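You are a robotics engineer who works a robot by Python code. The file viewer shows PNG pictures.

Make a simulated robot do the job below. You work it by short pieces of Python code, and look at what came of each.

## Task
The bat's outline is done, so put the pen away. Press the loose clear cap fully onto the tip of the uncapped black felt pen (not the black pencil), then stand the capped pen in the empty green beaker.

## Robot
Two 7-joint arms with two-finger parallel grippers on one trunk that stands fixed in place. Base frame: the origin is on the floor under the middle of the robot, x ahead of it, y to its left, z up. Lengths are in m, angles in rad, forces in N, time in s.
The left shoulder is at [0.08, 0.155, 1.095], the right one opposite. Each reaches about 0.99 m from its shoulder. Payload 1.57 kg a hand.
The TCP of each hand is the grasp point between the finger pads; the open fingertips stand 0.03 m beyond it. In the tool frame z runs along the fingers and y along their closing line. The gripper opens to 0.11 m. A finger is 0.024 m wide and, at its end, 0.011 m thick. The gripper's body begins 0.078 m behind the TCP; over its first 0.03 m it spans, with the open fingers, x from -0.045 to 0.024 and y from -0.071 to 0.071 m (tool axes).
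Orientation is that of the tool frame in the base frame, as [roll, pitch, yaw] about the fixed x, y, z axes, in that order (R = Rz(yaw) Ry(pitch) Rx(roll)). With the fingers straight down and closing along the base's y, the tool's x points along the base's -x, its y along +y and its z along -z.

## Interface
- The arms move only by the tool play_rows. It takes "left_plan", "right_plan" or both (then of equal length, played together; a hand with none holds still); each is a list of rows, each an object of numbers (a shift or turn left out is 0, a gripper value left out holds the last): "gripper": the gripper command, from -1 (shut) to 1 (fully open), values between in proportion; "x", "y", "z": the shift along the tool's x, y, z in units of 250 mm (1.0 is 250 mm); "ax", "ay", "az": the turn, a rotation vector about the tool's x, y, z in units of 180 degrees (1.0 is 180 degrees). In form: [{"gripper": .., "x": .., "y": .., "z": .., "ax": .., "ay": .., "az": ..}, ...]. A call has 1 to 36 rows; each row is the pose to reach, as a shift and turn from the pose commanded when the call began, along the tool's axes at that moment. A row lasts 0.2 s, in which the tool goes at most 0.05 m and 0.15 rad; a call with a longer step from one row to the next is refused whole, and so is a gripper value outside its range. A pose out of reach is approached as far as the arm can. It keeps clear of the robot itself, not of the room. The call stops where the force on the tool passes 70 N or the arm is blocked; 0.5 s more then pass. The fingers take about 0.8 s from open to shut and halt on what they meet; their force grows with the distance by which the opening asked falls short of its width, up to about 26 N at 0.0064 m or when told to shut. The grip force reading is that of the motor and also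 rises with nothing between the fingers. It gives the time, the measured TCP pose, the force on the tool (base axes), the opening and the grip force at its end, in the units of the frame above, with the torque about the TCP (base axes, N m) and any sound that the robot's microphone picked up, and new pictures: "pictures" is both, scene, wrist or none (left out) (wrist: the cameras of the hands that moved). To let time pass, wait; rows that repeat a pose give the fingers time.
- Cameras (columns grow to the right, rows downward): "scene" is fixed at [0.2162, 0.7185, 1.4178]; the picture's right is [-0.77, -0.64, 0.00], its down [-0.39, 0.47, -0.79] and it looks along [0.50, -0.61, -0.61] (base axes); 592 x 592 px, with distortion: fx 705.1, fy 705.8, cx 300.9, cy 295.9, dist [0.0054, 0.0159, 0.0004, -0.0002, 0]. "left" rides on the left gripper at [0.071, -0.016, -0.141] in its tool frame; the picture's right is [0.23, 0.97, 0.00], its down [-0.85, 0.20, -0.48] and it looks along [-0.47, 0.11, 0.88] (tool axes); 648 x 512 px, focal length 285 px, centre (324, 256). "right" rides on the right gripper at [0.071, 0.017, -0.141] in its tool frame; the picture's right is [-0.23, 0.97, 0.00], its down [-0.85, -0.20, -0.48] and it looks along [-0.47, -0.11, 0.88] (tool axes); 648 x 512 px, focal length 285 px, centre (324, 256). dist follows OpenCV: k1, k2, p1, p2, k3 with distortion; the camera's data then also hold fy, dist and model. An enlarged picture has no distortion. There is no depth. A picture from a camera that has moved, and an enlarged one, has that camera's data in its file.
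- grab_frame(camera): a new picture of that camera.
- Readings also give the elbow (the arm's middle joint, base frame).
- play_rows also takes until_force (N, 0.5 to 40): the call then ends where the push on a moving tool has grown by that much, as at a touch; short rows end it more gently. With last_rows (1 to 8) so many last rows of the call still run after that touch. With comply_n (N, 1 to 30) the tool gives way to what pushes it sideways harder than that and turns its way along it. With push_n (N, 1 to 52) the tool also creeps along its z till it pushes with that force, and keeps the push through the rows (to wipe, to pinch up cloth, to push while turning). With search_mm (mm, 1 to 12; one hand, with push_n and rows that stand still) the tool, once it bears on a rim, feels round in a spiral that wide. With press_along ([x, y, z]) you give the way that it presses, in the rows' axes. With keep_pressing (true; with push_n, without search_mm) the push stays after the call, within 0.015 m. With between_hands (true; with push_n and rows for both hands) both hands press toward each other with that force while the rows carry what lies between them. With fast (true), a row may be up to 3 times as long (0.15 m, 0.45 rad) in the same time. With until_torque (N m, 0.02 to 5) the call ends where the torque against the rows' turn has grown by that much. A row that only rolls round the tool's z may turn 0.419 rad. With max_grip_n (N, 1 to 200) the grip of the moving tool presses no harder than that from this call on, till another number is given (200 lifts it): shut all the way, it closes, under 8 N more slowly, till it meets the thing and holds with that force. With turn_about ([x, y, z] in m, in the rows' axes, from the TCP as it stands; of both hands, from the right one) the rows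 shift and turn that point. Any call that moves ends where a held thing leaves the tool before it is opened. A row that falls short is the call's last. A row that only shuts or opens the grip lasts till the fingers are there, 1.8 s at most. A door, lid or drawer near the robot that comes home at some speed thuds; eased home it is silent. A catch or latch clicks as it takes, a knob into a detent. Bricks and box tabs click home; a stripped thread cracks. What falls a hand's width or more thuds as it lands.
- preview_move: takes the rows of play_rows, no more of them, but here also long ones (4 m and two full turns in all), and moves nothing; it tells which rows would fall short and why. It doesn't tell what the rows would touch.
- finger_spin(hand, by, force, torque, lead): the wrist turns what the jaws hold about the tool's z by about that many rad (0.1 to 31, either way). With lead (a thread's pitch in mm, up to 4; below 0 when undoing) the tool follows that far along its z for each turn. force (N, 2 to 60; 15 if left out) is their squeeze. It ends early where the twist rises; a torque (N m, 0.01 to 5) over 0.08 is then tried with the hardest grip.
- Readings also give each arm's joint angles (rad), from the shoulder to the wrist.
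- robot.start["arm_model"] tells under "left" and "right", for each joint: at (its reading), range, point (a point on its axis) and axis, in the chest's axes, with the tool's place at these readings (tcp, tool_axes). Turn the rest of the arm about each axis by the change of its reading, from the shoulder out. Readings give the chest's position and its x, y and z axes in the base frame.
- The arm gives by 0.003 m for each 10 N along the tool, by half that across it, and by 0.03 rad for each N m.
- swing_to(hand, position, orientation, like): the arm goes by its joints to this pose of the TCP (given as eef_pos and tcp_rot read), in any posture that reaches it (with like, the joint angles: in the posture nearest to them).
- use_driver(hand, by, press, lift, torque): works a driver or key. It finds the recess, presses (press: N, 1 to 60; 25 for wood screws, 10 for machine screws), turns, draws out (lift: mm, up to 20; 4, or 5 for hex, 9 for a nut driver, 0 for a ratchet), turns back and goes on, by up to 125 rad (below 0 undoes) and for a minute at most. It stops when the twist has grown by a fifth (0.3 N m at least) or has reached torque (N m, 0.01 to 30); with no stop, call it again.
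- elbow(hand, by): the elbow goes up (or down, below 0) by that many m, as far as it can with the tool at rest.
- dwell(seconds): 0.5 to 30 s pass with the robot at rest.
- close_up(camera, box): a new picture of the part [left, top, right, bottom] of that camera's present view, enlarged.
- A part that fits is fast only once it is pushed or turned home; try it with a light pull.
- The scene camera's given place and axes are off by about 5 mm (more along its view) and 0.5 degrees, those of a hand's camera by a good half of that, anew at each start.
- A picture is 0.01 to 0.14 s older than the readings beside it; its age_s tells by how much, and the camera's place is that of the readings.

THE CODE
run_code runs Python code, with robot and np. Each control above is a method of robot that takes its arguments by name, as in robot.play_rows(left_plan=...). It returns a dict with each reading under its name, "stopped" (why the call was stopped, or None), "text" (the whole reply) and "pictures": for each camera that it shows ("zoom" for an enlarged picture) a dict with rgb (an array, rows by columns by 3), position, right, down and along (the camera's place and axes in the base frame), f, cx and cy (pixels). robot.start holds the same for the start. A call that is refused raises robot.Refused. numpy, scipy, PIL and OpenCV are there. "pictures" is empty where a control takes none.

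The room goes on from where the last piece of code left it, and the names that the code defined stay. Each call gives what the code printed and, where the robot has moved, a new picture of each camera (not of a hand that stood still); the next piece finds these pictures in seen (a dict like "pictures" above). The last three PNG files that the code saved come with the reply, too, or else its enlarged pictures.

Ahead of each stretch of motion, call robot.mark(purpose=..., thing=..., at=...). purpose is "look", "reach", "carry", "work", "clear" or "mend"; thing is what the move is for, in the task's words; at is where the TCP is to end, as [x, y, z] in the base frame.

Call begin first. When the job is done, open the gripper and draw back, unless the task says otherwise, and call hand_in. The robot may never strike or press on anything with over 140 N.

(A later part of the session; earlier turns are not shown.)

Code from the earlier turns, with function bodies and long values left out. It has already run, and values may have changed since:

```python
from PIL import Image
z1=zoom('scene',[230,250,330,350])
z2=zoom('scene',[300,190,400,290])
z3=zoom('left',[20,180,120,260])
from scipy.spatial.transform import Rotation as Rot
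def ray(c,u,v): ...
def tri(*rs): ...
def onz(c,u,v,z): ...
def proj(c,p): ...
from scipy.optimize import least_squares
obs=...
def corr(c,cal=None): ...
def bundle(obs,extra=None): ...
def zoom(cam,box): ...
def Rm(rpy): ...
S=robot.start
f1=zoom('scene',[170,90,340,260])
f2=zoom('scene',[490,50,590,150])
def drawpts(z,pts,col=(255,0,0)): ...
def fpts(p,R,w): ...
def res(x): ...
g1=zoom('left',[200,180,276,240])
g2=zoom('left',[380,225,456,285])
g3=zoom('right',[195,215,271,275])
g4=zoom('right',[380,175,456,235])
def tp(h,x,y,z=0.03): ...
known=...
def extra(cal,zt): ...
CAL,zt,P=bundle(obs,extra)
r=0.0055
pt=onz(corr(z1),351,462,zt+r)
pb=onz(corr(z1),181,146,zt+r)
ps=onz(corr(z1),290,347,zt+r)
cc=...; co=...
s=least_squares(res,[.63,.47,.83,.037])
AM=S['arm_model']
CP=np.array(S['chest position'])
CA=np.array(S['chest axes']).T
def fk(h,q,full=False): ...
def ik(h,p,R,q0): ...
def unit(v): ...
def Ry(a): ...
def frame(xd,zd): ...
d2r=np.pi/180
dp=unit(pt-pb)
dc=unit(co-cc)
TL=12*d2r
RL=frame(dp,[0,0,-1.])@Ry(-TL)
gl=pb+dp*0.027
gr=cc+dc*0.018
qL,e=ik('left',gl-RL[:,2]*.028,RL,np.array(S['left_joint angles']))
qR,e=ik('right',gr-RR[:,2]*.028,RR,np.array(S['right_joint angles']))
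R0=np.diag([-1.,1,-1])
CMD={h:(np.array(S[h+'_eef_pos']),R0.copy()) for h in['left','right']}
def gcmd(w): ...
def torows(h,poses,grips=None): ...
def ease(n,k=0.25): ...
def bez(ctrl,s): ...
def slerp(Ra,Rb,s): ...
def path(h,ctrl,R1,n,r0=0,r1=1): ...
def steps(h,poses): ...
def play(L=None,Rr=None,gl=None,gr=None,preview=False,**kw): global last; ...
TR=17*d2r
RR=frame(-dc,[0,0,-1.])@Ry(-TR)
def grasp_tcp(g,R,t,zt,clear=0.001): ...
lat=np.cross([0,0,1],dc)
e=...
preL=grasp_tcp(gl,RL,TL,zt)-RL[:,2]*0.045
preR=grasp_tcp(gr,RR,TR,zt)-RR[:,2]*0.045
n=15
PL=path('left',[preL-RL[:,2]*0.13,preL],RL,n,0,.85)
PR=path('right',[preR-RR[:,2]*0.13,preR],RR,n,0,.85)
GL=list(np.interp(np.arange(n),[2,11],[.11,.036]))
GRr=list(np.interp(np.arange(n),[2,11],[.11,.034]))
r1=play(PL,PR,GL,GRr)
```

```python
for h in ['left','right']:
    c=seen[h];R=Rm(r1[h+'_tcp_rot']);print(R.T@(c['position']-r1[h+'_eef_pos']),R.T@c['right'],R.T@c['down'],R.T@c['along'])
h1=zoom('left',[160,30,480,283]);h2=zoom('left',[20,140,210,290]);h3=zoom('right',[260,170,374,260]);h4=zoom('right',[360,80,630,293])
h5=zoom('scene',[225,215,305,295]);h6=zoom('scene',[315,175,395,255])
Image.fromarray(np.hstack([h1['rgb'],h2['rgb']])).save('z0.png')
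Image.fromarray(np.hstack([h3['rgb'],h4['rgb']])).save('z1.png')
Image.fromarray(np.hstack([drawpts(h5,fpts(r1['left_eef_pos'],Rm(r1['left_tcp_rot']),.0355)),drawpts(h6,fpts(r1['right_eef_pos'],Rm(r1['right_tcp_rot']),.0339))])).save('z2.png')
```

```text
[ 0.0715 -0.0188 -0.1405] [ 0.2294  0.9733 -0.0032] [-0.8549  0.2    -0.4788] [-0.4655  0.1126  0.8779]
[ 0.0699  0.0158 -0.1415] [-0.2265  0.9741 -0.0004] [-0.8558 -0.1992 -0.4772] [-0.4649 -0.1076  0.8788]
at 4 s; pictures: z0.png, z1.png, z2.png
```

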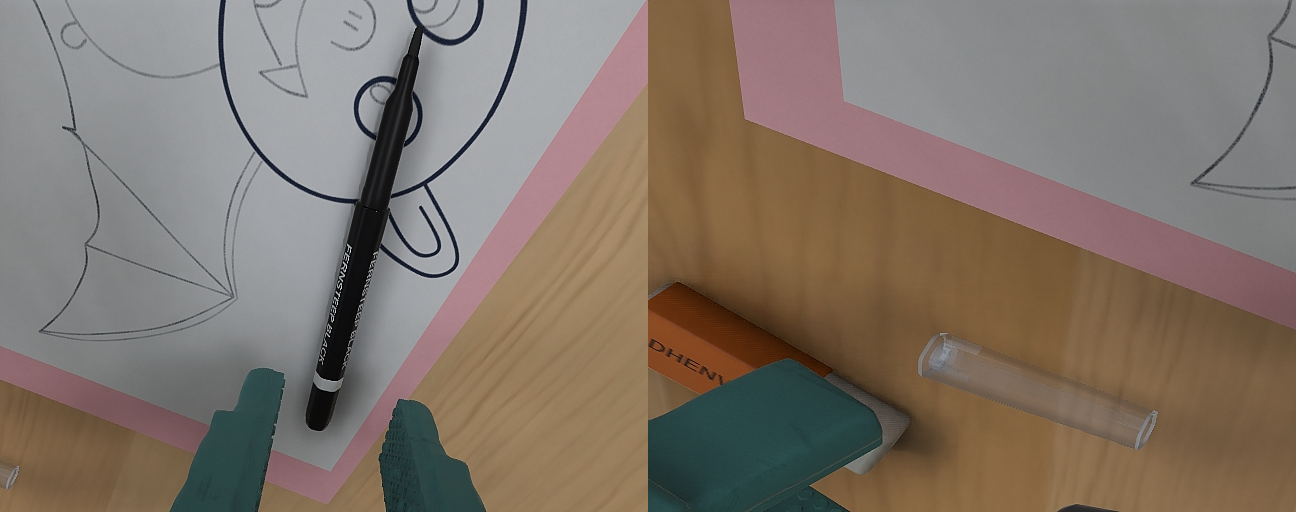

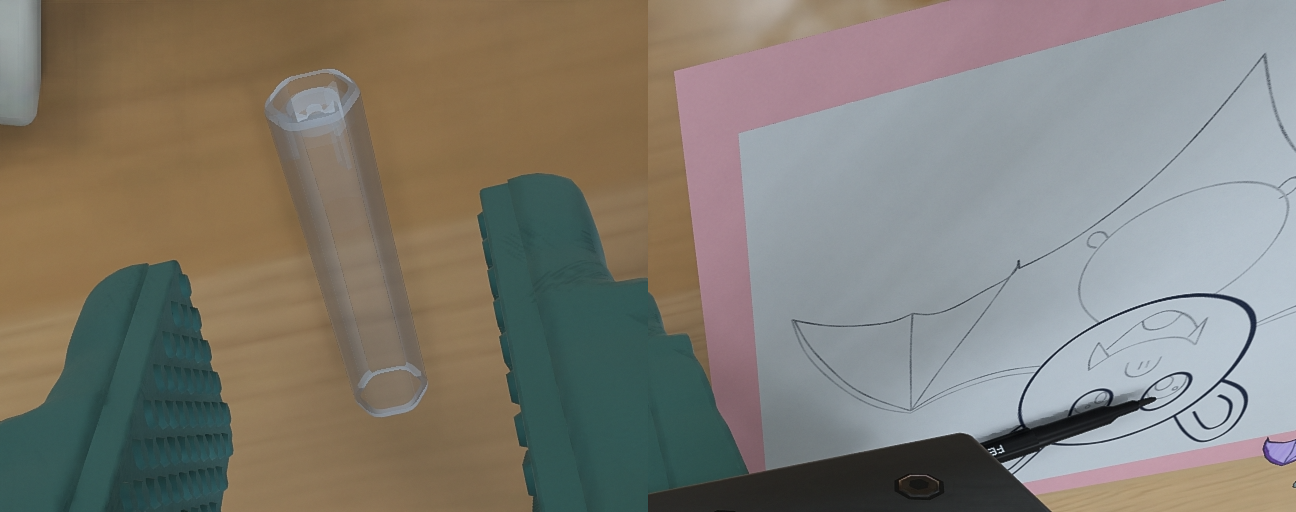

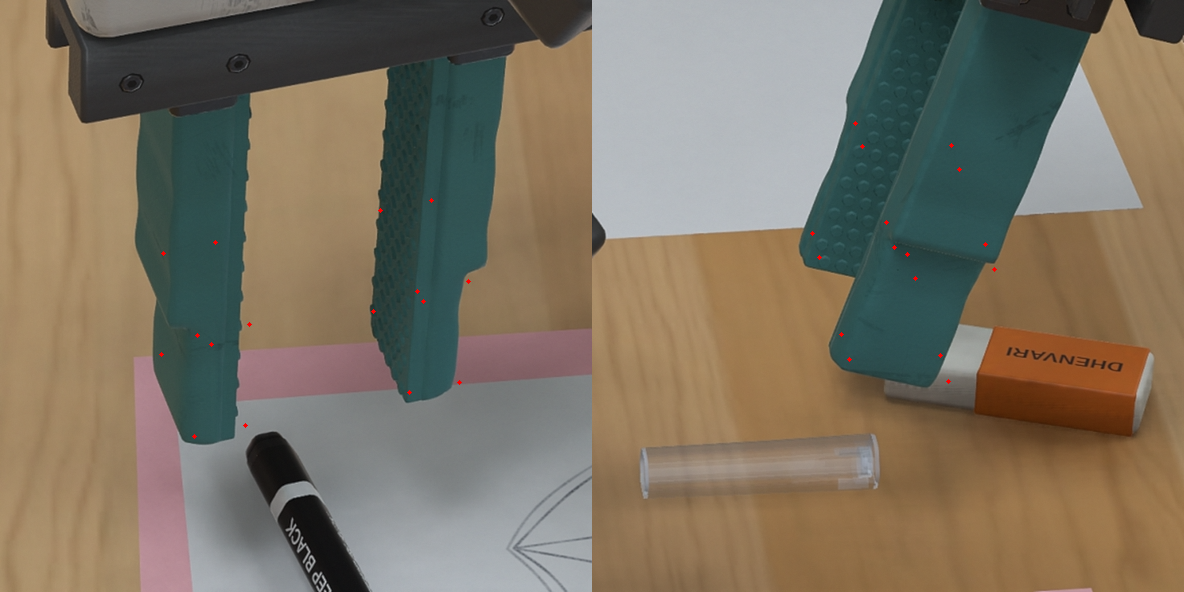

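```python
obs['A']+=[(h2,97,119),(h4,26,71)]
obs['B']+=[(h2,196,101),(h4,91,133)]
obs['E']+=[(h2,544,184),(h4,144,320)]
obs['H']+=[(h1,235,297),(h4,263,411)]
obs['G']+=[(h4,617,53)]
obs['J']=[(z1,78,78),(h1,328,503)]
obs['K']=[(z1,111,117),(h1,331,470)]
obs['_pentip']+=[(h1,420,25),(h4,508,399)]
obs['_cc']=[(z2,317,281),(z3,298,233),(h2,286,354),(h3,312,100)]
obs['_co']=[(z2,130,290),(z3,447,365),(h2,499,430),(h3,392,391)]
def tp1(r,h,x,y,z=0.03): return np.array(r[h+'_eef_pos'])+Rm(r[h+'_tcp_rot'])@[x,y,z]
known+=[(h5,236,438,tp1(r1,'left',.012,.0183)),(h5,406,404,tp1(r1,'left',.012,-.0183)),(h6,211,267,tp1(r1,'right',-.012,-.0175)),
(h1,283,371,tp1(r1,'left',.012,-.0183)),(h1,398,399,tp1(r1,'left',.012,.0183)),(h3,179,260,tp1(r1,'right',.012,-.0175)),(h3,479,189,tp1(r1,'right',.012,.0175))]
CAL,zt,P=bundle(obs,extra)
print(np.array(extra(CAL,zt))*1.5)
for k in obs: print(k,P[k],[np.round((proj(corr(c),P[k])-[u,v])/c['f']*((P[k]-c['position'])@c['along'])*1000,1) for c,u,v in obs[k]])
r=0.0055
pt=onz(corr(h1),420,25,zt+r);pb=onz(corr(h1),317,423,zt+r);ps=onz(corr(h1),373,207,zt+r)
print('pen',pt,ps,pb,np.linalg.norm(pt-pb),np.linalg.norm(pt-ps))
cc=onz(corr(h3),312,100,zt+.006);co=onz(corr(h3),392,391,zt+.006);print('cap',cc,co,np.linalg.norm(cc-co))
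```

```text
cost 33.41006294753019 zt 0.7390218620799562 +- 0.0006014382836966872
scene [-0.0023 -0.0018  0.008   0.0024 -0.0006 -0.0097]
left [ 0.0014 -0.0048 -0.0021  0.0037 -0.0052 -0.0025]
right [ 0.0021  0.0013 -0.0036 -0.0013 -0.0031  0.0065]
[-0.6681  0.5391 -0.0847  0.5687  0.8358 -0.1778 -0.2971 -0.1478 -0.0049
 -0.2434  0.4351 -0.5784  0.7662 -0.5444  1.625  -2.401   0.2093 -0.9793
  0.0083 -0.6213  0.0249  0.0009  0.3447  0.7597  1.0788 -0.0012  0.6278
 -0.2579 -0.3911 -0.9175 -0.5217 -1.0697  1.7335 -1.0503  1.1503  1.6264
  0.5382  0.7275 -0.0819 -0.9623  0.0242 -0.7738]
A [ 0.7462 -0.1337  0.7389] [array([-0. , -0.1]), array([-0.3,  0. ]), array([-0.6,  0.2]), array([ 0.1, -0.2]), array([0.1, 0.2])]
B [ 0.7493 -0.107   0.7392] [array([-0.6, -0.2]), array([-0.2, -0.4]), array([-0.3, -0. ]), array([ 0.1, -0.2]), array([-0.1,  0.2])]
C [0.5022 0.1067 0.7389] [array([ 0.1, -0. ]), array([-0.3,  0.1]), array([ 0.3, -0.1])]
D [0.5308 0.096  0.739 ] [array([0. , 0.3]), array([-0.1, -0.3]), array([ 0.2, -0.1])]
E [ 0.7887 -0.0429  0.7391] [array([0.1, 0.1]), array([0.2, 0. ]), array([-0.5,  0.2]), array([-0.,  0.]), array([ 0., -0.])]
F [0.5815 0.1445 0.739 ] [array([-0.4, -0.2]), array([0.4, 0.2]), array([-0.2,  0.4])]
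G [0.654  0.0063 0.739 ] [array([-0.1, -0.2]), array([0.1, 0.2]), array([-0.2,  0.1]), array([-0. ,  0.1])]
H [0.7966 0.0372 0.739 ] [array([0.4, 0.1]), array([0.2, 0.4]), array([ 0.4, -0.5]), array([-0.,  0.]), array([-0., -0.])]
I [0.6459 0.165  0.739 ] [array([-0.7, -0.1]), array([-0.4, -0.9])]
_pencil [0.58   0.2004 0.7428] [array([-0.1, -0.2]), array([ 0.1, -0. ]), array([-0.1, -0.1])]
_pentip [0.7372 0.1181 0.7444] [array([ 0.4, -0.5]), array([ 0.8, -0.4]), array([0.1, 0.2]), array([ 0.2, -0.4])]
J [0.9065 0.0387 0.739 ] [array([0.3, 0.7]), array([0. , 0.3])]
K [0.8867 0.0463 0.7391] [array([0.3, 0.7]), array([-0. ,  0.3])]
_cc [ 0.8107 -0.1369  0.7446] [array([-0.7, -0.3]), array([0.3, 0.4]), array([-0.2,  0. ]), array([ 0. , -0.1])]
_co [ 0.849  -0.0985  0.7439] [array([ 0.2, -0. ]), array([0.1, 0.2]), array([-0.1,  0. ]), array([-0., -0.])]
pen [0.737  0.1181 0.7445] [0.7786 0.0943 0.7445] [0.8555 0.0502 0.7445] 0.13653516490926312 0.04786038091575832
cap [ 0.8105 -0.1371  0.745 ] [ 0.8483 -0.0991  0.745 ] 0.05354509593674021
at 4 s; pictures: none, as the robot has not moved
```

```python
dp=unit(pt-pb);dc=unit(co-cc)
RL=frame(dp,[0,0,-1.])@Ry(-TL);RR=frame(-dc,[0,0,-1.])@Ry(-TR)
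gl=ps-dp*0.066;gr=cc+dc*0.017
OFF={'left':np.array([-.0003,-.0005,.0015]),'right':np.array([-.0017,-.0015,.0012])}
tL=grasp_tcp(gl,RL,TL,zt)-OFF['left'];tR=grasp_tcp(gr,RR,TR,zt)-OFF['right']
n=6
PL=path('left',[tL-RL[:,2]*.02,tL],RL,n,0,.6);PR=path('right',[tR-RR[:,2]*.02,tR],RR,n,0,.6)
play(PL,PR,preview=True)
robot.mark(purpose="reach",thing="black felt pen (left hand) and loose clear cap (right hand)",at=list(map(float,tL)))
r2=play(PL,PR,until_force=4)
k1=zoom('left',[260,150,412,270]);k2=zoom('right',[260,170,374,260])
k3=zoom('scene',[235,255,305,325]);k4=zoom('scene',[305,200,375,270])
Image.fromarray(np.hstack([k1['rgb'],k2['rgb']])).save('z0.png')
Image.fromarray(np.hstack([drawpts(k3,fpts(r2['left_eef_pos'],Rm(r2['left_tcp_rot']),.0355)),drawpts(k4,fpts(r2['right_eef_pos'],Rm(r2['right_tcp_rot']),.0339))])).save('z1.png')
```

```text
L steps (np.float64(0.01004076338331122), 0.0005497115590208056)
R steps (np.float64(0.009907178714097218), 0.003976033751680682)
every row is in reach
time_s: 6.6
left_eef_pos: [0.8293, 0.0653, 0.7734]
left_tcp_rot: [3.141, 0.204, 2.617]
left_ft_force: [0.5, 0.1, 1.5]
left_wrist_torque: [0.03, 0.0, 0.01]
left_gripper_width: 0.0355
left_grip_force: 0.0
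left_joint angles: [-0.031, 1.312, 0.108, 0.826, -0.229, 0.838, -0.351]
left_elbow: [0.47, 0.1491, 1.1627]
right_eef_pos: [0.8169, -0.1316, 0.7732]
right_tcp_rot: [3.137, 0.296, -2.348]
right_ft_force: [0.2, -0.2, 0.5]
right_wrist_torque: [-0.04, 0.01, -0.02]
right_gripper_width: 0.0339
right_grip_force: 0.1
right_joint angles: [0.155, 1.237, 0.22, 0.981, -0.195, 0.737, -0.782]
right_elbow: [0.4609, -0.2204, 1.1777]
left joints allow a turn about the tool's z of: [2.967, -3.665]
right joints allow a turn about the tool's z of: [4.363, -2.618]
chest position: [0.0849, -0.0003, 1.0953]
chest axes: [[1.0, 0.0, -0.0047], [0.0, 1.0, 0.0003], [0.0047, -0.0003, 1.0]]
left meas-cmd [-0.0014  0.0002  0.003 ] [ 0.0032  0.0044 -0.0042]
right meas-cmd [-0.0011 -0.0019  0.0022] [0.0026 0.0036 0.0062]
at 7 s; pictures: scene, right, left, z0.png, z1.png
```

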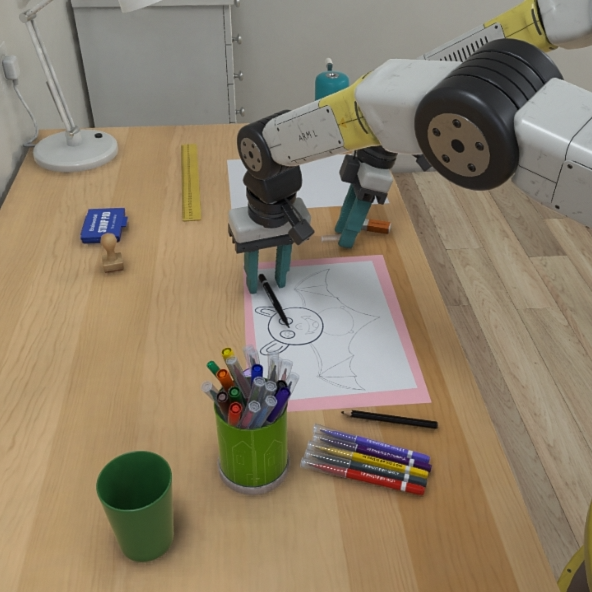

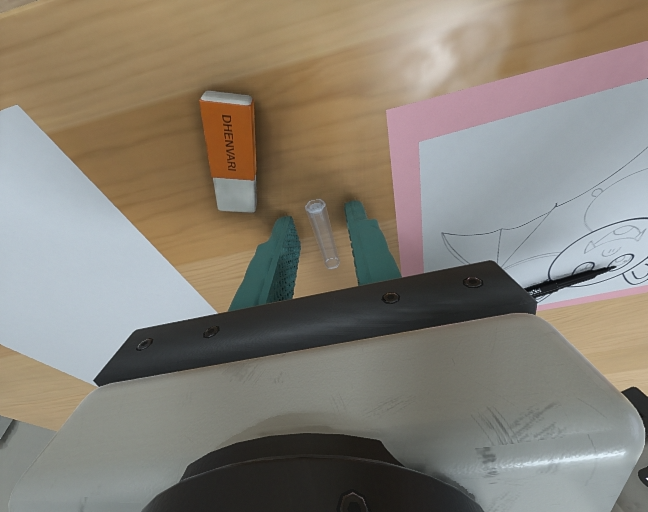

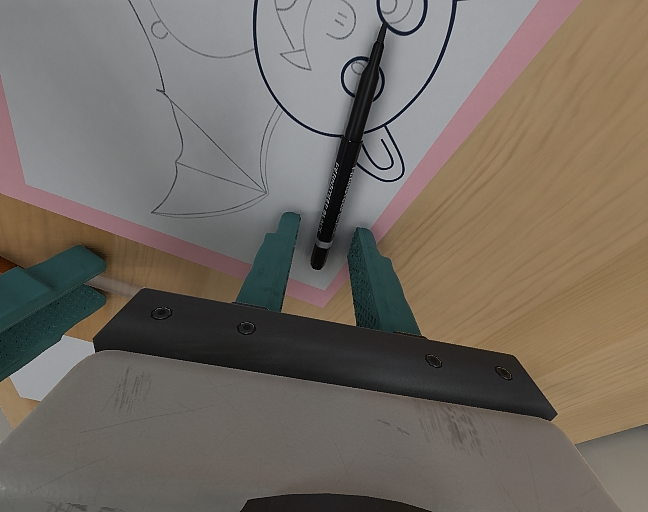

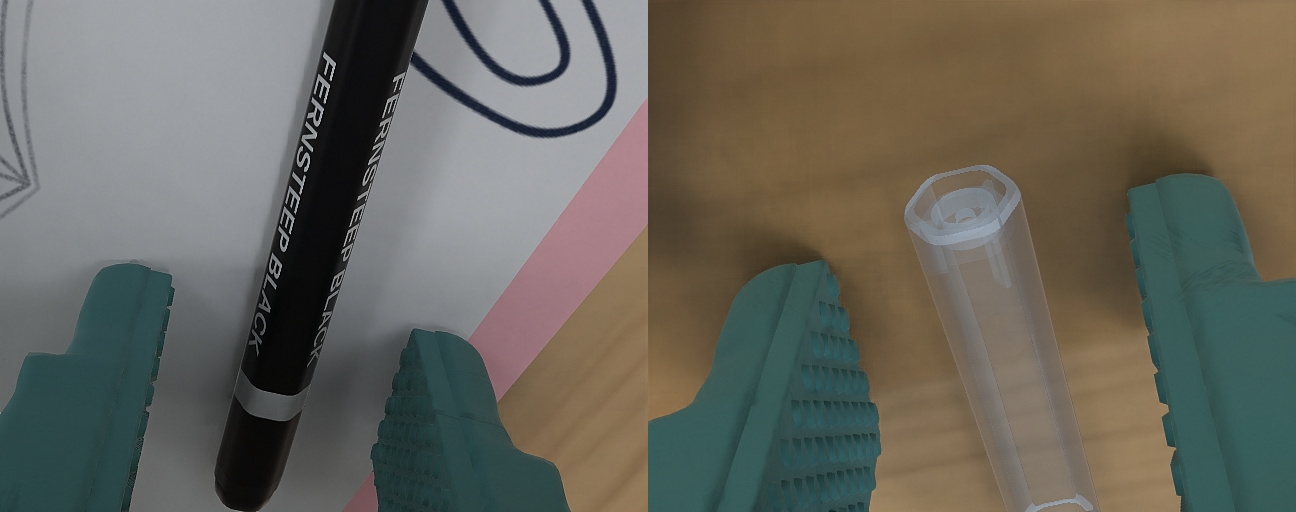

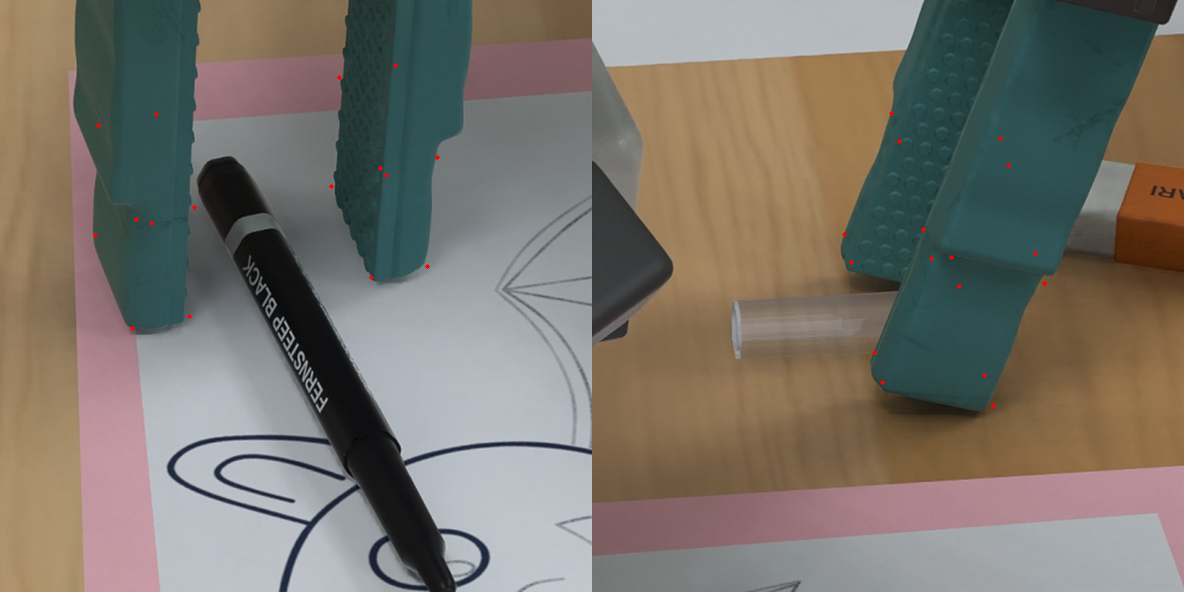

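```python
PL=[(CMD['left'][0]+[0,0,.0003],CMD['left'][1])]*4;PR=[CMD['right']]*4
r3=play(PL,PR,[.024,.014,0,0],[.024,.015,0,0])
k1=zoom('left',[160,20,490,281]);k2=zoom('right',[260,185,374,275])
k3=zoom('scene',[235,260,305,330]);k4=zoom('scene',[305,200,375,270])
Image.fromarray(np.hstack([k1['rgb'],k2['rgb']])).save('z0.png')
Image.fromarray(np.hstack([k3['rgb'],k4['rgb']])).save('z1.png')
```

```text
time_s: 9.2
left_eef_pos: [0.8294, 0.0657, 0.7735]
left_tcp_rot: [-3.141, 0.207, 2.616]
left_ft_force: [0.0, -0.6, 0.2]
left_mean force: [0.11, 0.33, 1.12]
left_wrist_torque: [-0.03, 0.0, -0.02]
left_gripper_width: 0.0097
left_grip_force: 26.1
left_joint angles: [-0.031, 1.311, 0.108, 0.829, -0.227, 0.834, -0.351]
left_elbow: [0.4685, 0.1492, 1.1642]
right_eef_pos: [0.8165, -0.1322, 0.7716]
right_tcp_rot: [3.139, 0.302, -2.355]
right_ft_force: [0.5, -0.1, 0.9]
right_mean force: [-0.09, -0.33, 0.62]
right_wrist_torque: [-0.02, 0.0, 0.01]
right_gripper_width: 0.0118
right_grip_force: 26.0
right_joint angles: [0.159, 1.232, 0.22, 0.997, -0.195, 0.721, -0.778]
right_elbow: [0.4596, -0.2236, 1.1826]
left joints allow a turn about the tool's z of: [2.967, -3.665]
right joints allow a turn about the tool's z of: [4.363, -2.618]
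chest position: [0.0849, -0.0003, 1.0953]
chest axes: [[1.0, 0.0, -0.0047], [0.0, 1.0, 0.0003], [0.0047, -0.0003, 1.0]]
left meas-cmd [-0.0013  0.0006  0.0028] [ 0.0007  0.0024 -0.0054]
right meas-cmd [-0.0015 -0.0025  0.0006] [ 0.0055 -0.002  -0.0014]
at 9 s; pictures: scene, right, left, z0.png, z1.png
```

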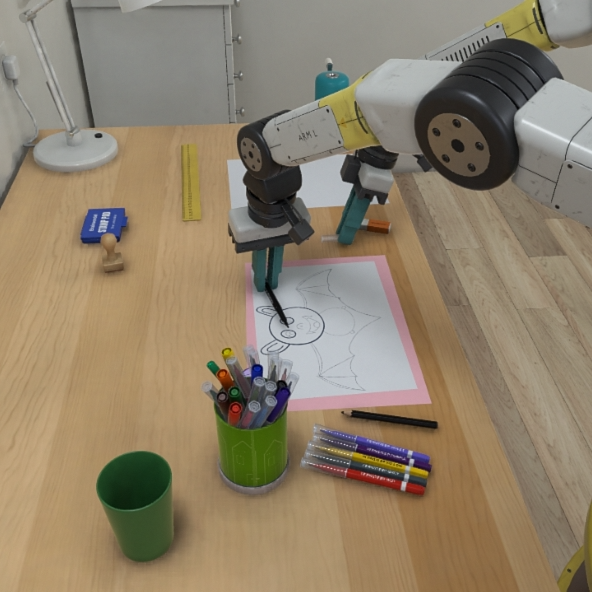

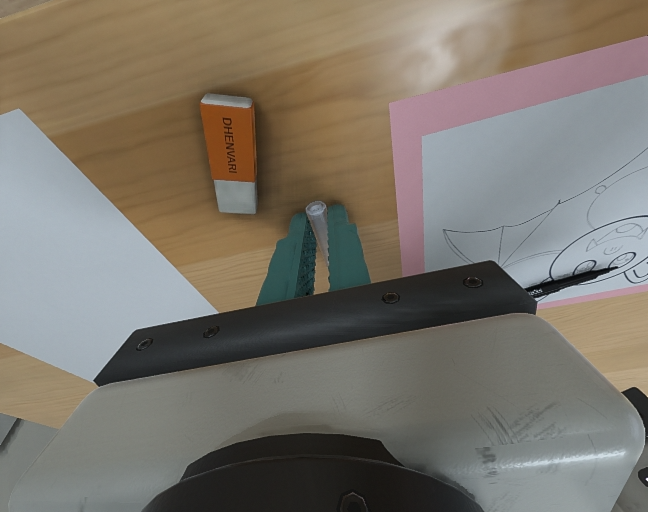

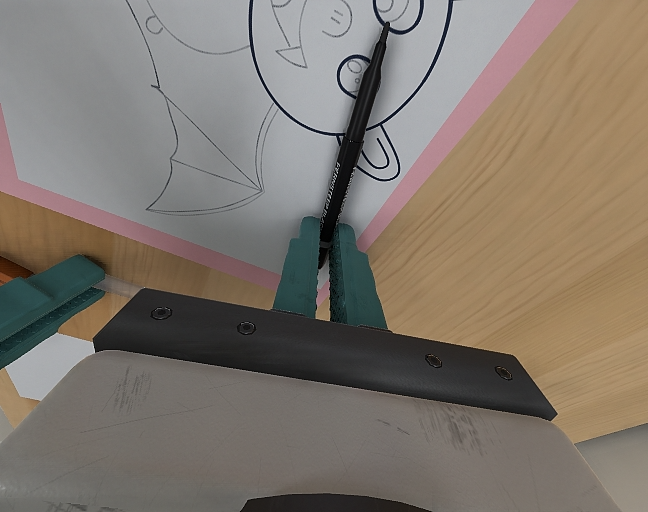

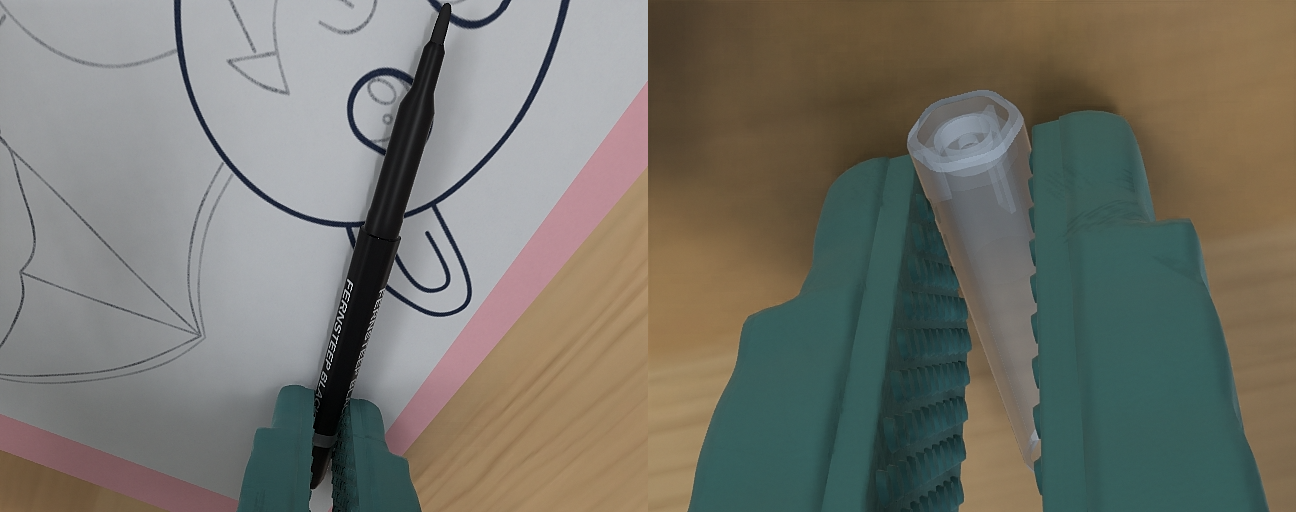

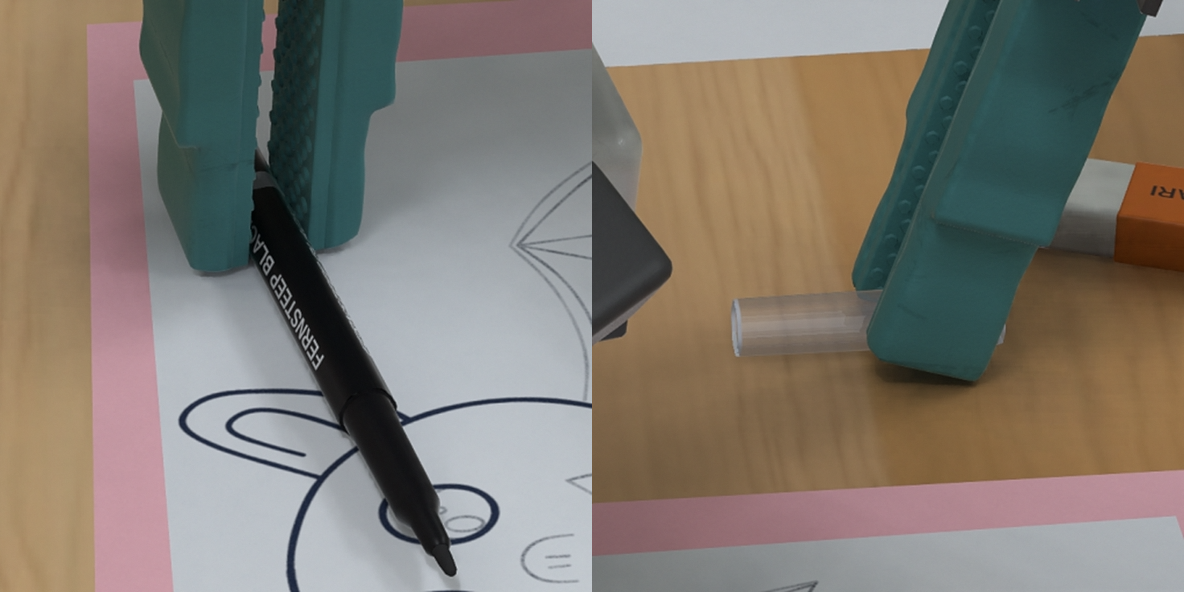

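```python
print(tri(ray(corr(k1),447,3),ray(corr(k3),453,577)),tri(ray(corr(k1),380,236),ray(corr(k3),369,413)))
pt=onz(corr(k1),447,3,zt+.0055);ps=onz(corr(k1),380,236,zt+.0055);pb=onz(corr(k1),316,482,zt+.0055)
cc=onz(corr(k2),318,133,zt+.006);co=onz(corr(k4),145,328,zt+.0055)
print(pt,ps,pb,cc,co)
def totool(h,p): return CMD[h][1].T@(p-CMD[h][0]-OFF[h])
OFF={'left':np.array([-.0010,.0002,.0025]),'right':np.array([-.0015,-.002,.0013])}
PT,PS,PB=[totool('left',p) for p in(pt,ps,pb)];CC,CO=[totool('right',p) for p in(cc,co)]
print(PT,PS,PB,unit(PT-PB),CC,CO,unit(CO-CC))
DP=np.array([np.cos(TL),0,-np.sin(TL)]);DC=np.array([-np.cos(TR),0,np.sin(TR)])
def boxpts(x,y,z,s=0.01):
    return np.array(np.meshgrid(*[np.linspace(a,b,int((b-a)/s)+2) for a,b in(x,y,z)])).reshape(3,-1).T
def cloud(h):
    sg=-1 if h=='left' else 1
    cyl=np.array([[.047*np.cos(a),.047*np.sin(a),z] for a in np.linspace(0,6.28,24) for z in np.arange(-.29,-.12,.01)])
    return np.vstack([boxpts((-.012,.012),(-.02,.02),(-.078,.03),.005),boxpts((-.03,.024),(-.056,.056),(-.08,-.06)),boxpts((-.045,.03),(-.062,.062),(-.125,-.078)),cyl,boxpts((.04,.11),(sg*.018-.03,sg*.018+.03),(-.185,-.12))])
CL={h:cloud(h) for h in CMD}
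from scipy.spatial import cKDTree
def world(h,p,R,q):
    pts=fk(h,q,True)[2];arm=[]
    for a,b in[(pts[1],pts[3]),(pts[3],pts[5])]:
        d=unit(b-a);u=unit(np.cross(d,[0,0,1]));v=np.cross(d,u)
        arm+=[a+(b-a)*s+.06*(u*np.cos(t)+v*np.sin(t)) for s in np.linspace(-.1,1.1,30) for t in np.linspace(0,6.28,20)]
    return np.vstack([p+CL[h]@R.T,arm])
def mate(M,az,rl,rr,gap,el=0):
    a=np.array([np.cos(az*d2r)*np.cos(el*d2r),np.sin(az*d2r)*np.cos(el*d2r),np.sin(el*d2r)])
    F=frame(a,[0,0,-1.])
    Rl=Rot.from_rotvec(a*rl*d2r).as_matrix()@F@Ry(-TL);Rr_=Rot.from_rotvec(-a*rr*d2r).as_matrix()@F@Ry(-TR)
    return (M-Rl@(PS*[1,0,1]),Rl),(M+a*gap-Rr_@(CO*[1,0,1]),Rr_),a
qL=np.array(r3['left_joint angles']);qR=np.array(r3['right_joint angles'])
sc=corr(S['pictures']['scene'])
for M,az,rl,rr in [([.66,.02,.85],195,20,50),([.66,.02,.85],210,15,50),([.66,.02,.85],210,25,40),([.66,.02,.85],225,15,50),([.66,.02,.85],225,30,35),([.66,.0,.85],240,25,40),([.68,.0,.85],215,10,55)]:
    M=np.array(M);A,B,a=mate(M,az,rl,rr,0)
    q1,e1=ik('left',*A,qL);q2,e2=ik('right',*B,qR)
    W1=world('left',*A,q1);W2=world('right',*B,q2)
    dmin=cKDTree(W1).query(W2)[0].min()
    vis=[]
    for s in(0,.05,.09):
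        o=M+a*s;d=unit(sc['position']-o);W=W1-o;t=W@d;vis.append(np.linalg.norm(np.cross(W[t>0.02],d),axis=1).min())
    print(M,az,rl,rr,'wrist dirs',-A[1][:,2],-B[1][:,2],'\n  ',q1,round(e1,2),q2,round(e2,2),'\n   clear',round(dmin,3),'vis',np.round(vis,3),proj(sc,M))
```

```text
(array([0.7376, 0.119 , 0.7437]), [np.float64(0.0005633158750485642), np.float64(0.0005633158750486307)]) (array([0.7795, 0.0942, 0.7431]), [np.float64(1.7062130823348126e-05), np.float64(1.7062130823411312e-05)])
[0.7371 0.1186 0.7445] [0.779  0.0943 0.7445] [0.8574 0.0517 0.7445] [ 0.81   -0.1365  0.745 ] [ 0.8487 -0.0983  0.7445]
[0.1105 0.0002 0.0058] [ 0.0631 -0.      0.0159] [-0.0242  0.0019  0.0344] [ 0.9781 -0.0128 -0.2079] [0.0156 0.0013 0.0238] [-0.0362  0.0007  0.0402] [-0.9535 -0.0105  0.3011]
[0.66 0.02 0.85] 195 20 50 wrist dirs [-0.2874  0.2693  0.9192] [-0.0928 -0.7833  0.6147] 
   [-0.053   0.8209  0.0382  1.6211  0.1783  0.4045  0.1962] 0.0 [ 0.6115  1.0306  0.7011  1.7792  0.3285  0.5257 -0.6101] 0.0 
   clear 0.04 vis [0.041 0.059 0.068] [376.7155 258.9081]
[0.66 0.02 0.85] 210 15 50 wrist dirs [-0.3066  0.1153  0.9448] [ 0.1131 -0.7806  0.6147] 
   [-0.2906  0.8132 -0.2328  1.6573  0.2252  0.3885  0.4852] 0.0 [ 0.492   1.0703  0.5896  1.5355  0.2678  0.875  -0.6902] 0.0 
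   clear 0.03 vis [0.024 0.063 0.071] [376.7155 258.9081]
[0.66 0.02 0.85] 210 25 40 wrist dirs [-0.3867  0.254   0.8865] [ 0.0541 -0.6785  0.7326] 
   [-0.0427  0.7729  0.0242  1.7581  0.3332  0.2177  0.2829] 0.0 [ 0.423   0.9674  0.5389  1.6266  0.2137  0.7404 -0.6484] 0.0 
   clear 0.03 vis [0.014 0.054 0.053] [376.7155 258.9081]
[0.66 0.02 0.85] 225 15 50 wrist dirs [-0.326   0.032   0.9448] [ 0.3113 -0.7247  0.6147] 
   [-0.4374  0.82   -0.4085  1.7138  0.3299  0.3568  0.6899] 0.0 [ 0.3794  1.1631  0.5308  1.252   0.1759  1.2063 -0.7594] 0.0 
   clear 0.03 vis [0.01  0.038 0.066] [376.7155 258.9081]
[0.66 0.02 0.85] 225 30 35 wrist dirs [-0.4928  0.1988  0.8471] [ 0.1811 -0.5946  0.7834] 
   [-0.0164  0.7339  0.0631  1.9025  0.4878 -0.0143  0.3619] 0.0 [ 0.326   1.0011  0.4825  1.4562  0.0952  0.9492 -0.7473] 0.0 
   clear 0.03 vis [0.002 0.016 0.042] [376.7155 258.9081]
[0.66 0.   0.85] 240 25 40 wrist dirs [-0.462   0.0266  0.8865] [ 0.3862 -0.5606  0.7326] 
   [-0.4909  0.7769 -0.4072  1.8949  0.6599  0.083   0.6645] 0.0 [ 0.2814  1.1582  0.466   1.1142  0.034   1.3469 -0.9058] 0.0 
   clear 0.03 vis [0.001 0.003 0.015] [384.8392 252.7825]
[0.68 0.   0.85] 215 10 55 wrist dirs [-0.2677  0.0199  0.9633] [ 0.2098 -0.8094  0.5485] 
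   [-0.4186  0.8984 -0.3525  1.5132  0.1632  0.5267  0.7022] 0.0 [ 0.4681  1.1811  0.5648  1.28    0.2532  1.143  -0.7132] 0.0 
   clear 0.03 vis [0.028 0.06  0.081] [373.3086 247.6556]
at 9 s; pictures: none, as the robot has not moved
```

```python
M=np.array([.70,.03,.84]);A,B,ax=mate(M,205,12,55,0.060)
n=13
up=np.array([0,0,1.])
PL=path('left',[CMD['left'][0]+up*.08,A[0]-ax*.02,A[0]],A[1],n,.12,1)
PR=path('right',[CMD['right'][0]+up*.08,B[0]+ax*.04,B[0]],B[1],n,.1,1)
q1,q2=qL,qR
for a,b in zip(PL,PR):
    q1,e1=ik('left',*a,q1);q2,e2=ik('right',*b,q2)
    W1=world('left',*a,q1);W2=world('right',*b,q2);tip=a[0]+a[1]@PT;mo=b[0]+b[1]@CO
    print(round(cKDTree(W1).query(W2)[0].min(),3),round(np.linalg.norm(W2-tip,axis=1).min(),3),round(np.linalg.norm(mo-tip),3),tip,round(W2[:,2].min(),3))
play(PL,PR,preview=True)
```

```text
0.078 0.228 0.242 [0.738  0.1184 0.7442] 0.743
0.078 0.229 0.24 [0.7378 0.1184 0.7509] 0.755
0.082 0.222 0.229 [0.7354 0.1161 0.7616] 0.77
0.09 0.199 0.206 [0.7274 0.1049 0.7745] 0.783
0.094 0.175 0.181 [0.7188 0.0931 0.7873] 0.792
0.094 0.15 0.154 [0.7094 0.0809 0.7995] 0.799
0.095 0.125 0.128 [0.6994 0.0685 0.8106] 0.804
0.094 0.102 0.101 [0.689  0.0559 0.8203] 0.809
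0.079 0.08 0.075 [0.6785 0.043  0.8285] 0.813
0.065 0.063 0.049 [0.6685 0.03   0.8348] 0.817
0.055 0.053 0.03 [0.6612 0.0193 0.8383] 0.819
0.044 0.044 0.018 [0.6572 0.0122 0.8397] 0.821
0.042 0.038 0.012 [0.656  0.0097 0.84  ] 0.821
L steps (np.float64(0.014389981951720403), 0.11393310892843692)
R steps (np.float64(0.027244305210899645), 0.11599139379515336)
every row is in reach
at 9 s; pictures: scene
```

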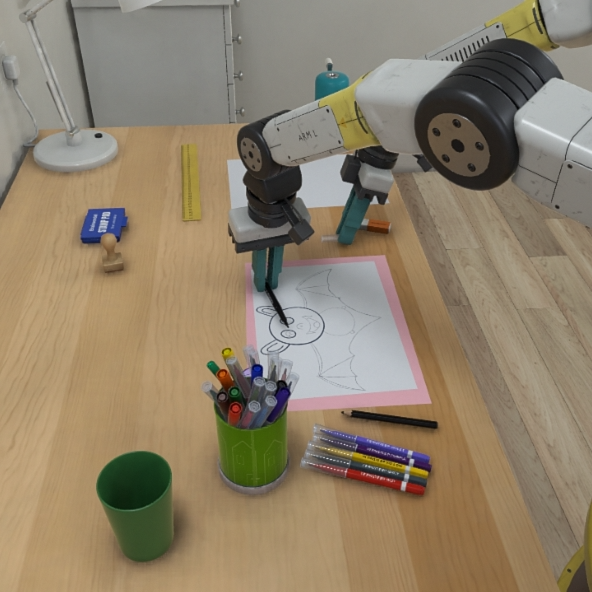

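```python
robot.mark(purpose="carry",thing="clear cap to the tip of the black felt pen",at=list(map(float,B[0])))
r4=play(PL,PR)
def look(box_s=[330,215,420,305],box_l=[290,0,480,150]):
    global m1,m2,m3
    m1=zoom('left',box_l);m2=zoom('scene',box_s);m3=zoom('right',[260,190,412,310])
    Image.fromarray(m1['rgb']).save('z0.png');Image.fromarray(m2['rgb']).save('z1.png');Image.fromarray(m3['rgb']).save('z2.png')
u,v=proj(sc,M+ax*.045);print(u,v)
look([u-50,v-50,u+50,v+50])
```

```text
time_s: 11.7
left_eef_pos: [0.7547, 0.0619, 0.8688]
left_tcp_rot: [-2.935, 0.215, -2.715]
left_ft_force: [-1.0, 0.0, 0.8]
left_wrist_torque: [-0.05, 0.03, 0.02]
left_gripper_width: 0.0001
left_grip_force: 0.0
left_joint angles: [-0.187, 0.904, -0.119, 1.442, 0.01, 0.525, 0.501]
left_elbow: [0.4079, 0.1319, 1.3139]
right_eef_pos: [0.6116, -0.0459, 0.8563]
right_tcp_rot: [2.213, 0.185, -2.924]
right_ft_force: [0.8, -0.1, 0.5]
right_wrist_torque: [0.01, 0.01, -0.02]
right_gripper_width: 0.0117
right_grip_force: 25.9
right_joint angles: [0.593, 1.052, 0.606, 1.656, 0.318, 0.799, -0.759]
right_elbow: [0.3861, -0.3615, 1.2289]
left joints allow a turn about the tool's z of: [4.189, -3.142]
right joints allow a turn about the tool's z of: [4.363, -3.316]
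chest position: [0.0845, 0.0001, 1.0944]
chest axes: [[1.0, 0.0001, -0.0039], [-0.0001, 1.0, 0.0007], [0.0039, -0.0007, 1.0]]
heard: thud
stopped in row 12 (left hand): the held thing left the tool; the commanded pose is now the measured one
left meas-cmd [0.0043 0.0018 0.0008] [ 0.011  -0.006  -0.0524]
right meas-cmd [-0.0016 -0.0103  0.0004] [-0.0469 -0.0266  0.0175]
380.31940541205216 262.1526415316298
at 12 s; pictures: scene, right, left, z0.png, z1.png, z2.png
```

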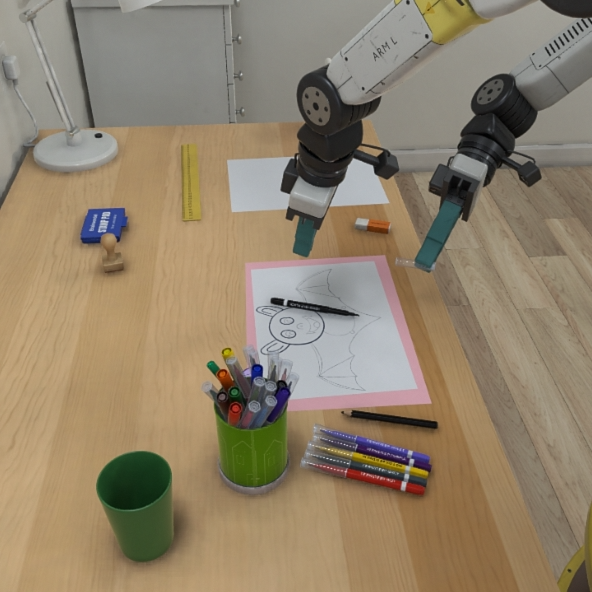

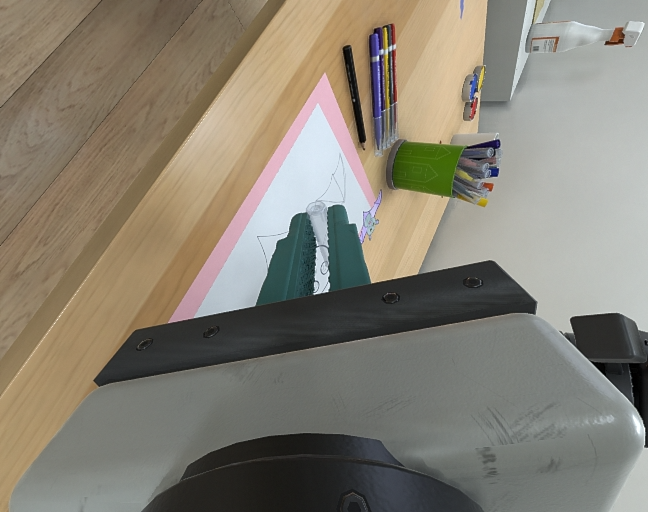

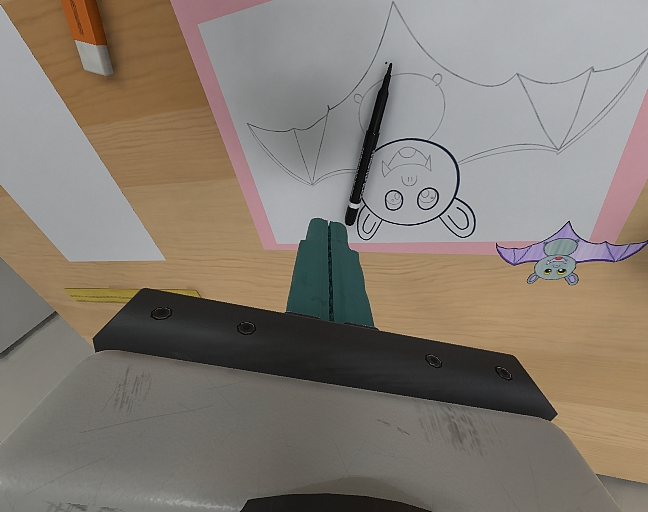

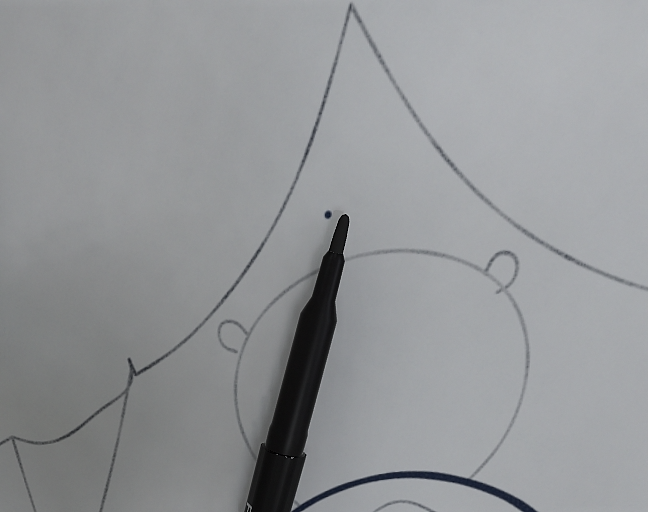

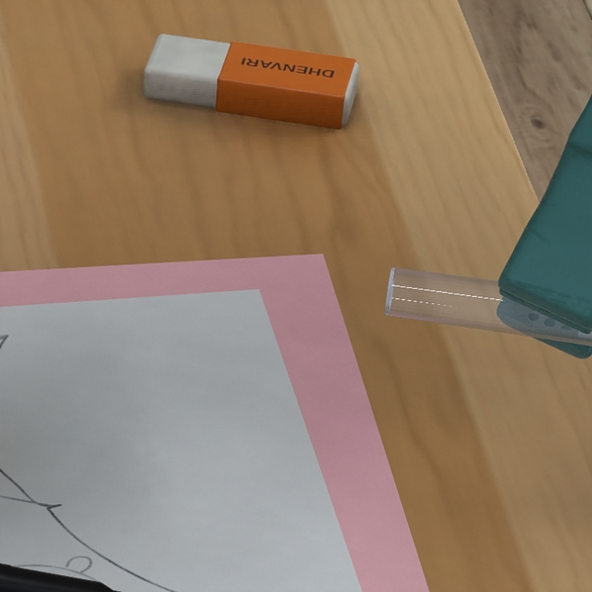

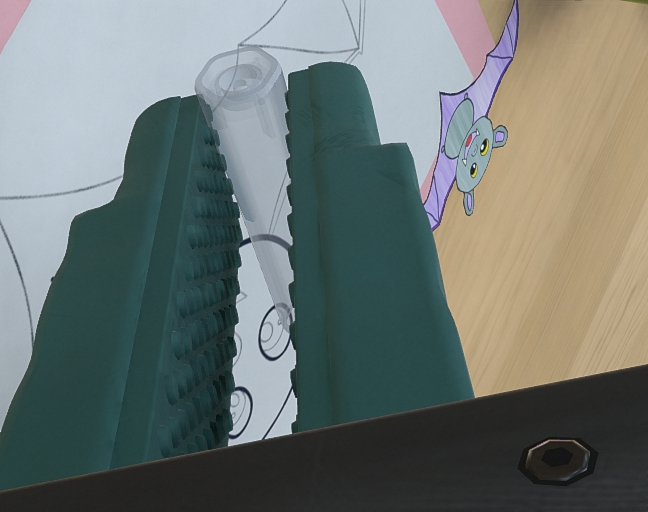

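```python
def camR(c):
    M_=np.array([c['right'],c['down'],c['along']]).T;U,_,Vt=np.linalg.svd(M_);return U@Vt
pairs={'left':[(S,S['pictures']['left']),(r1,h1),(r3,k1),(r4,m1)],'right':[(S,S['pictures']['right']),(r1,h3),(r3,k2),(r4,m3)]}
MOUNT={}
for h in pairs:
    ps_=np.array([camR(c).T@(np.array(r[h+'_eef_pos'])-c['position']) for r,c in pairs[h]])
    Rs=Rot.from_matrix([camR(c).T@Rm(r[h+'_tcp_rot']) for r,c in pairs[h]])
    MOUNT[h]=(ps_.mean(0),Rs.mean().as_matrix());print(h,ps_,(Rs*Rs.mean().inv()).as_rotvec())
def toolpose(c):
    m=MOUNT[c['name']];return c['position']+camR(c)@m[0],camR(c)@m[1]
print('left',toolpose(h1)[0]-preL,toolpose(k1)[0]-tL-[0,0,.0003]);print('right',toolpose(h3)[0]-preR,toolpose(k2)[0]-tR)
CMD['left']=toolpose(m1);CMD['right']=toolpose(m3)
n1=zoom('left',[250,50,490,240]);n2=zoom('right',[260,185,374,275]);n3=zoom('scene',[265,258,365,358]);n4=zoom('left',[310,165,400,236]);n5=zoom('scene',[388,230,448,290])
Image.fromarray(np.hstack([n1['rgb'],n4['rgb']])).save('z0.png')
Image.fromarray(np.hstack([k2['rgb'],n2['rgb']])).save('z1.png')
Image.fromarray(np.hstack([n3['rgb'],n5['rgb']])).save('z2.png')
```

```text
left [[ 0.0014 -0.0042  0.1599]
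 [ 0.0014 -0.0024  0.1587]
 [ 0.002  -0.0034  0.1595]
 [-0.0003 -0.0038  0.1591]] [[ 0.0018  0.0029 -0.0018]
 [-0.0007 -0.0024  0.0004]
 [-0.0013 -0.0007 -0.0003]
 [ 0.0002  0.0002  0.0016]]
right [[ 0.0008 -0.0037  0.1582]
 [ 0.0004 -0.0045  0.1586]
 [-0.0012 -0.0035  0.1593]
 [-0.0003 -0.0034  0.1591]] [[ 0.0017  0.002   0.0003]
 [-0.0015 -0.0003 -0.0006]
 [-0.0013  0.0006 -0.0013]
 [ 0.0011 -0.0023  0.0017]]
left [-0.0008 -0.      0.0013] [-0.0017 -0.0002  0.003 ]
right [-0.0014 -0.0021  0.0019] [-0.0026 -0.0018  0.0008]
at 12 s; pictures: z0.png, z1.png, z2.png
```

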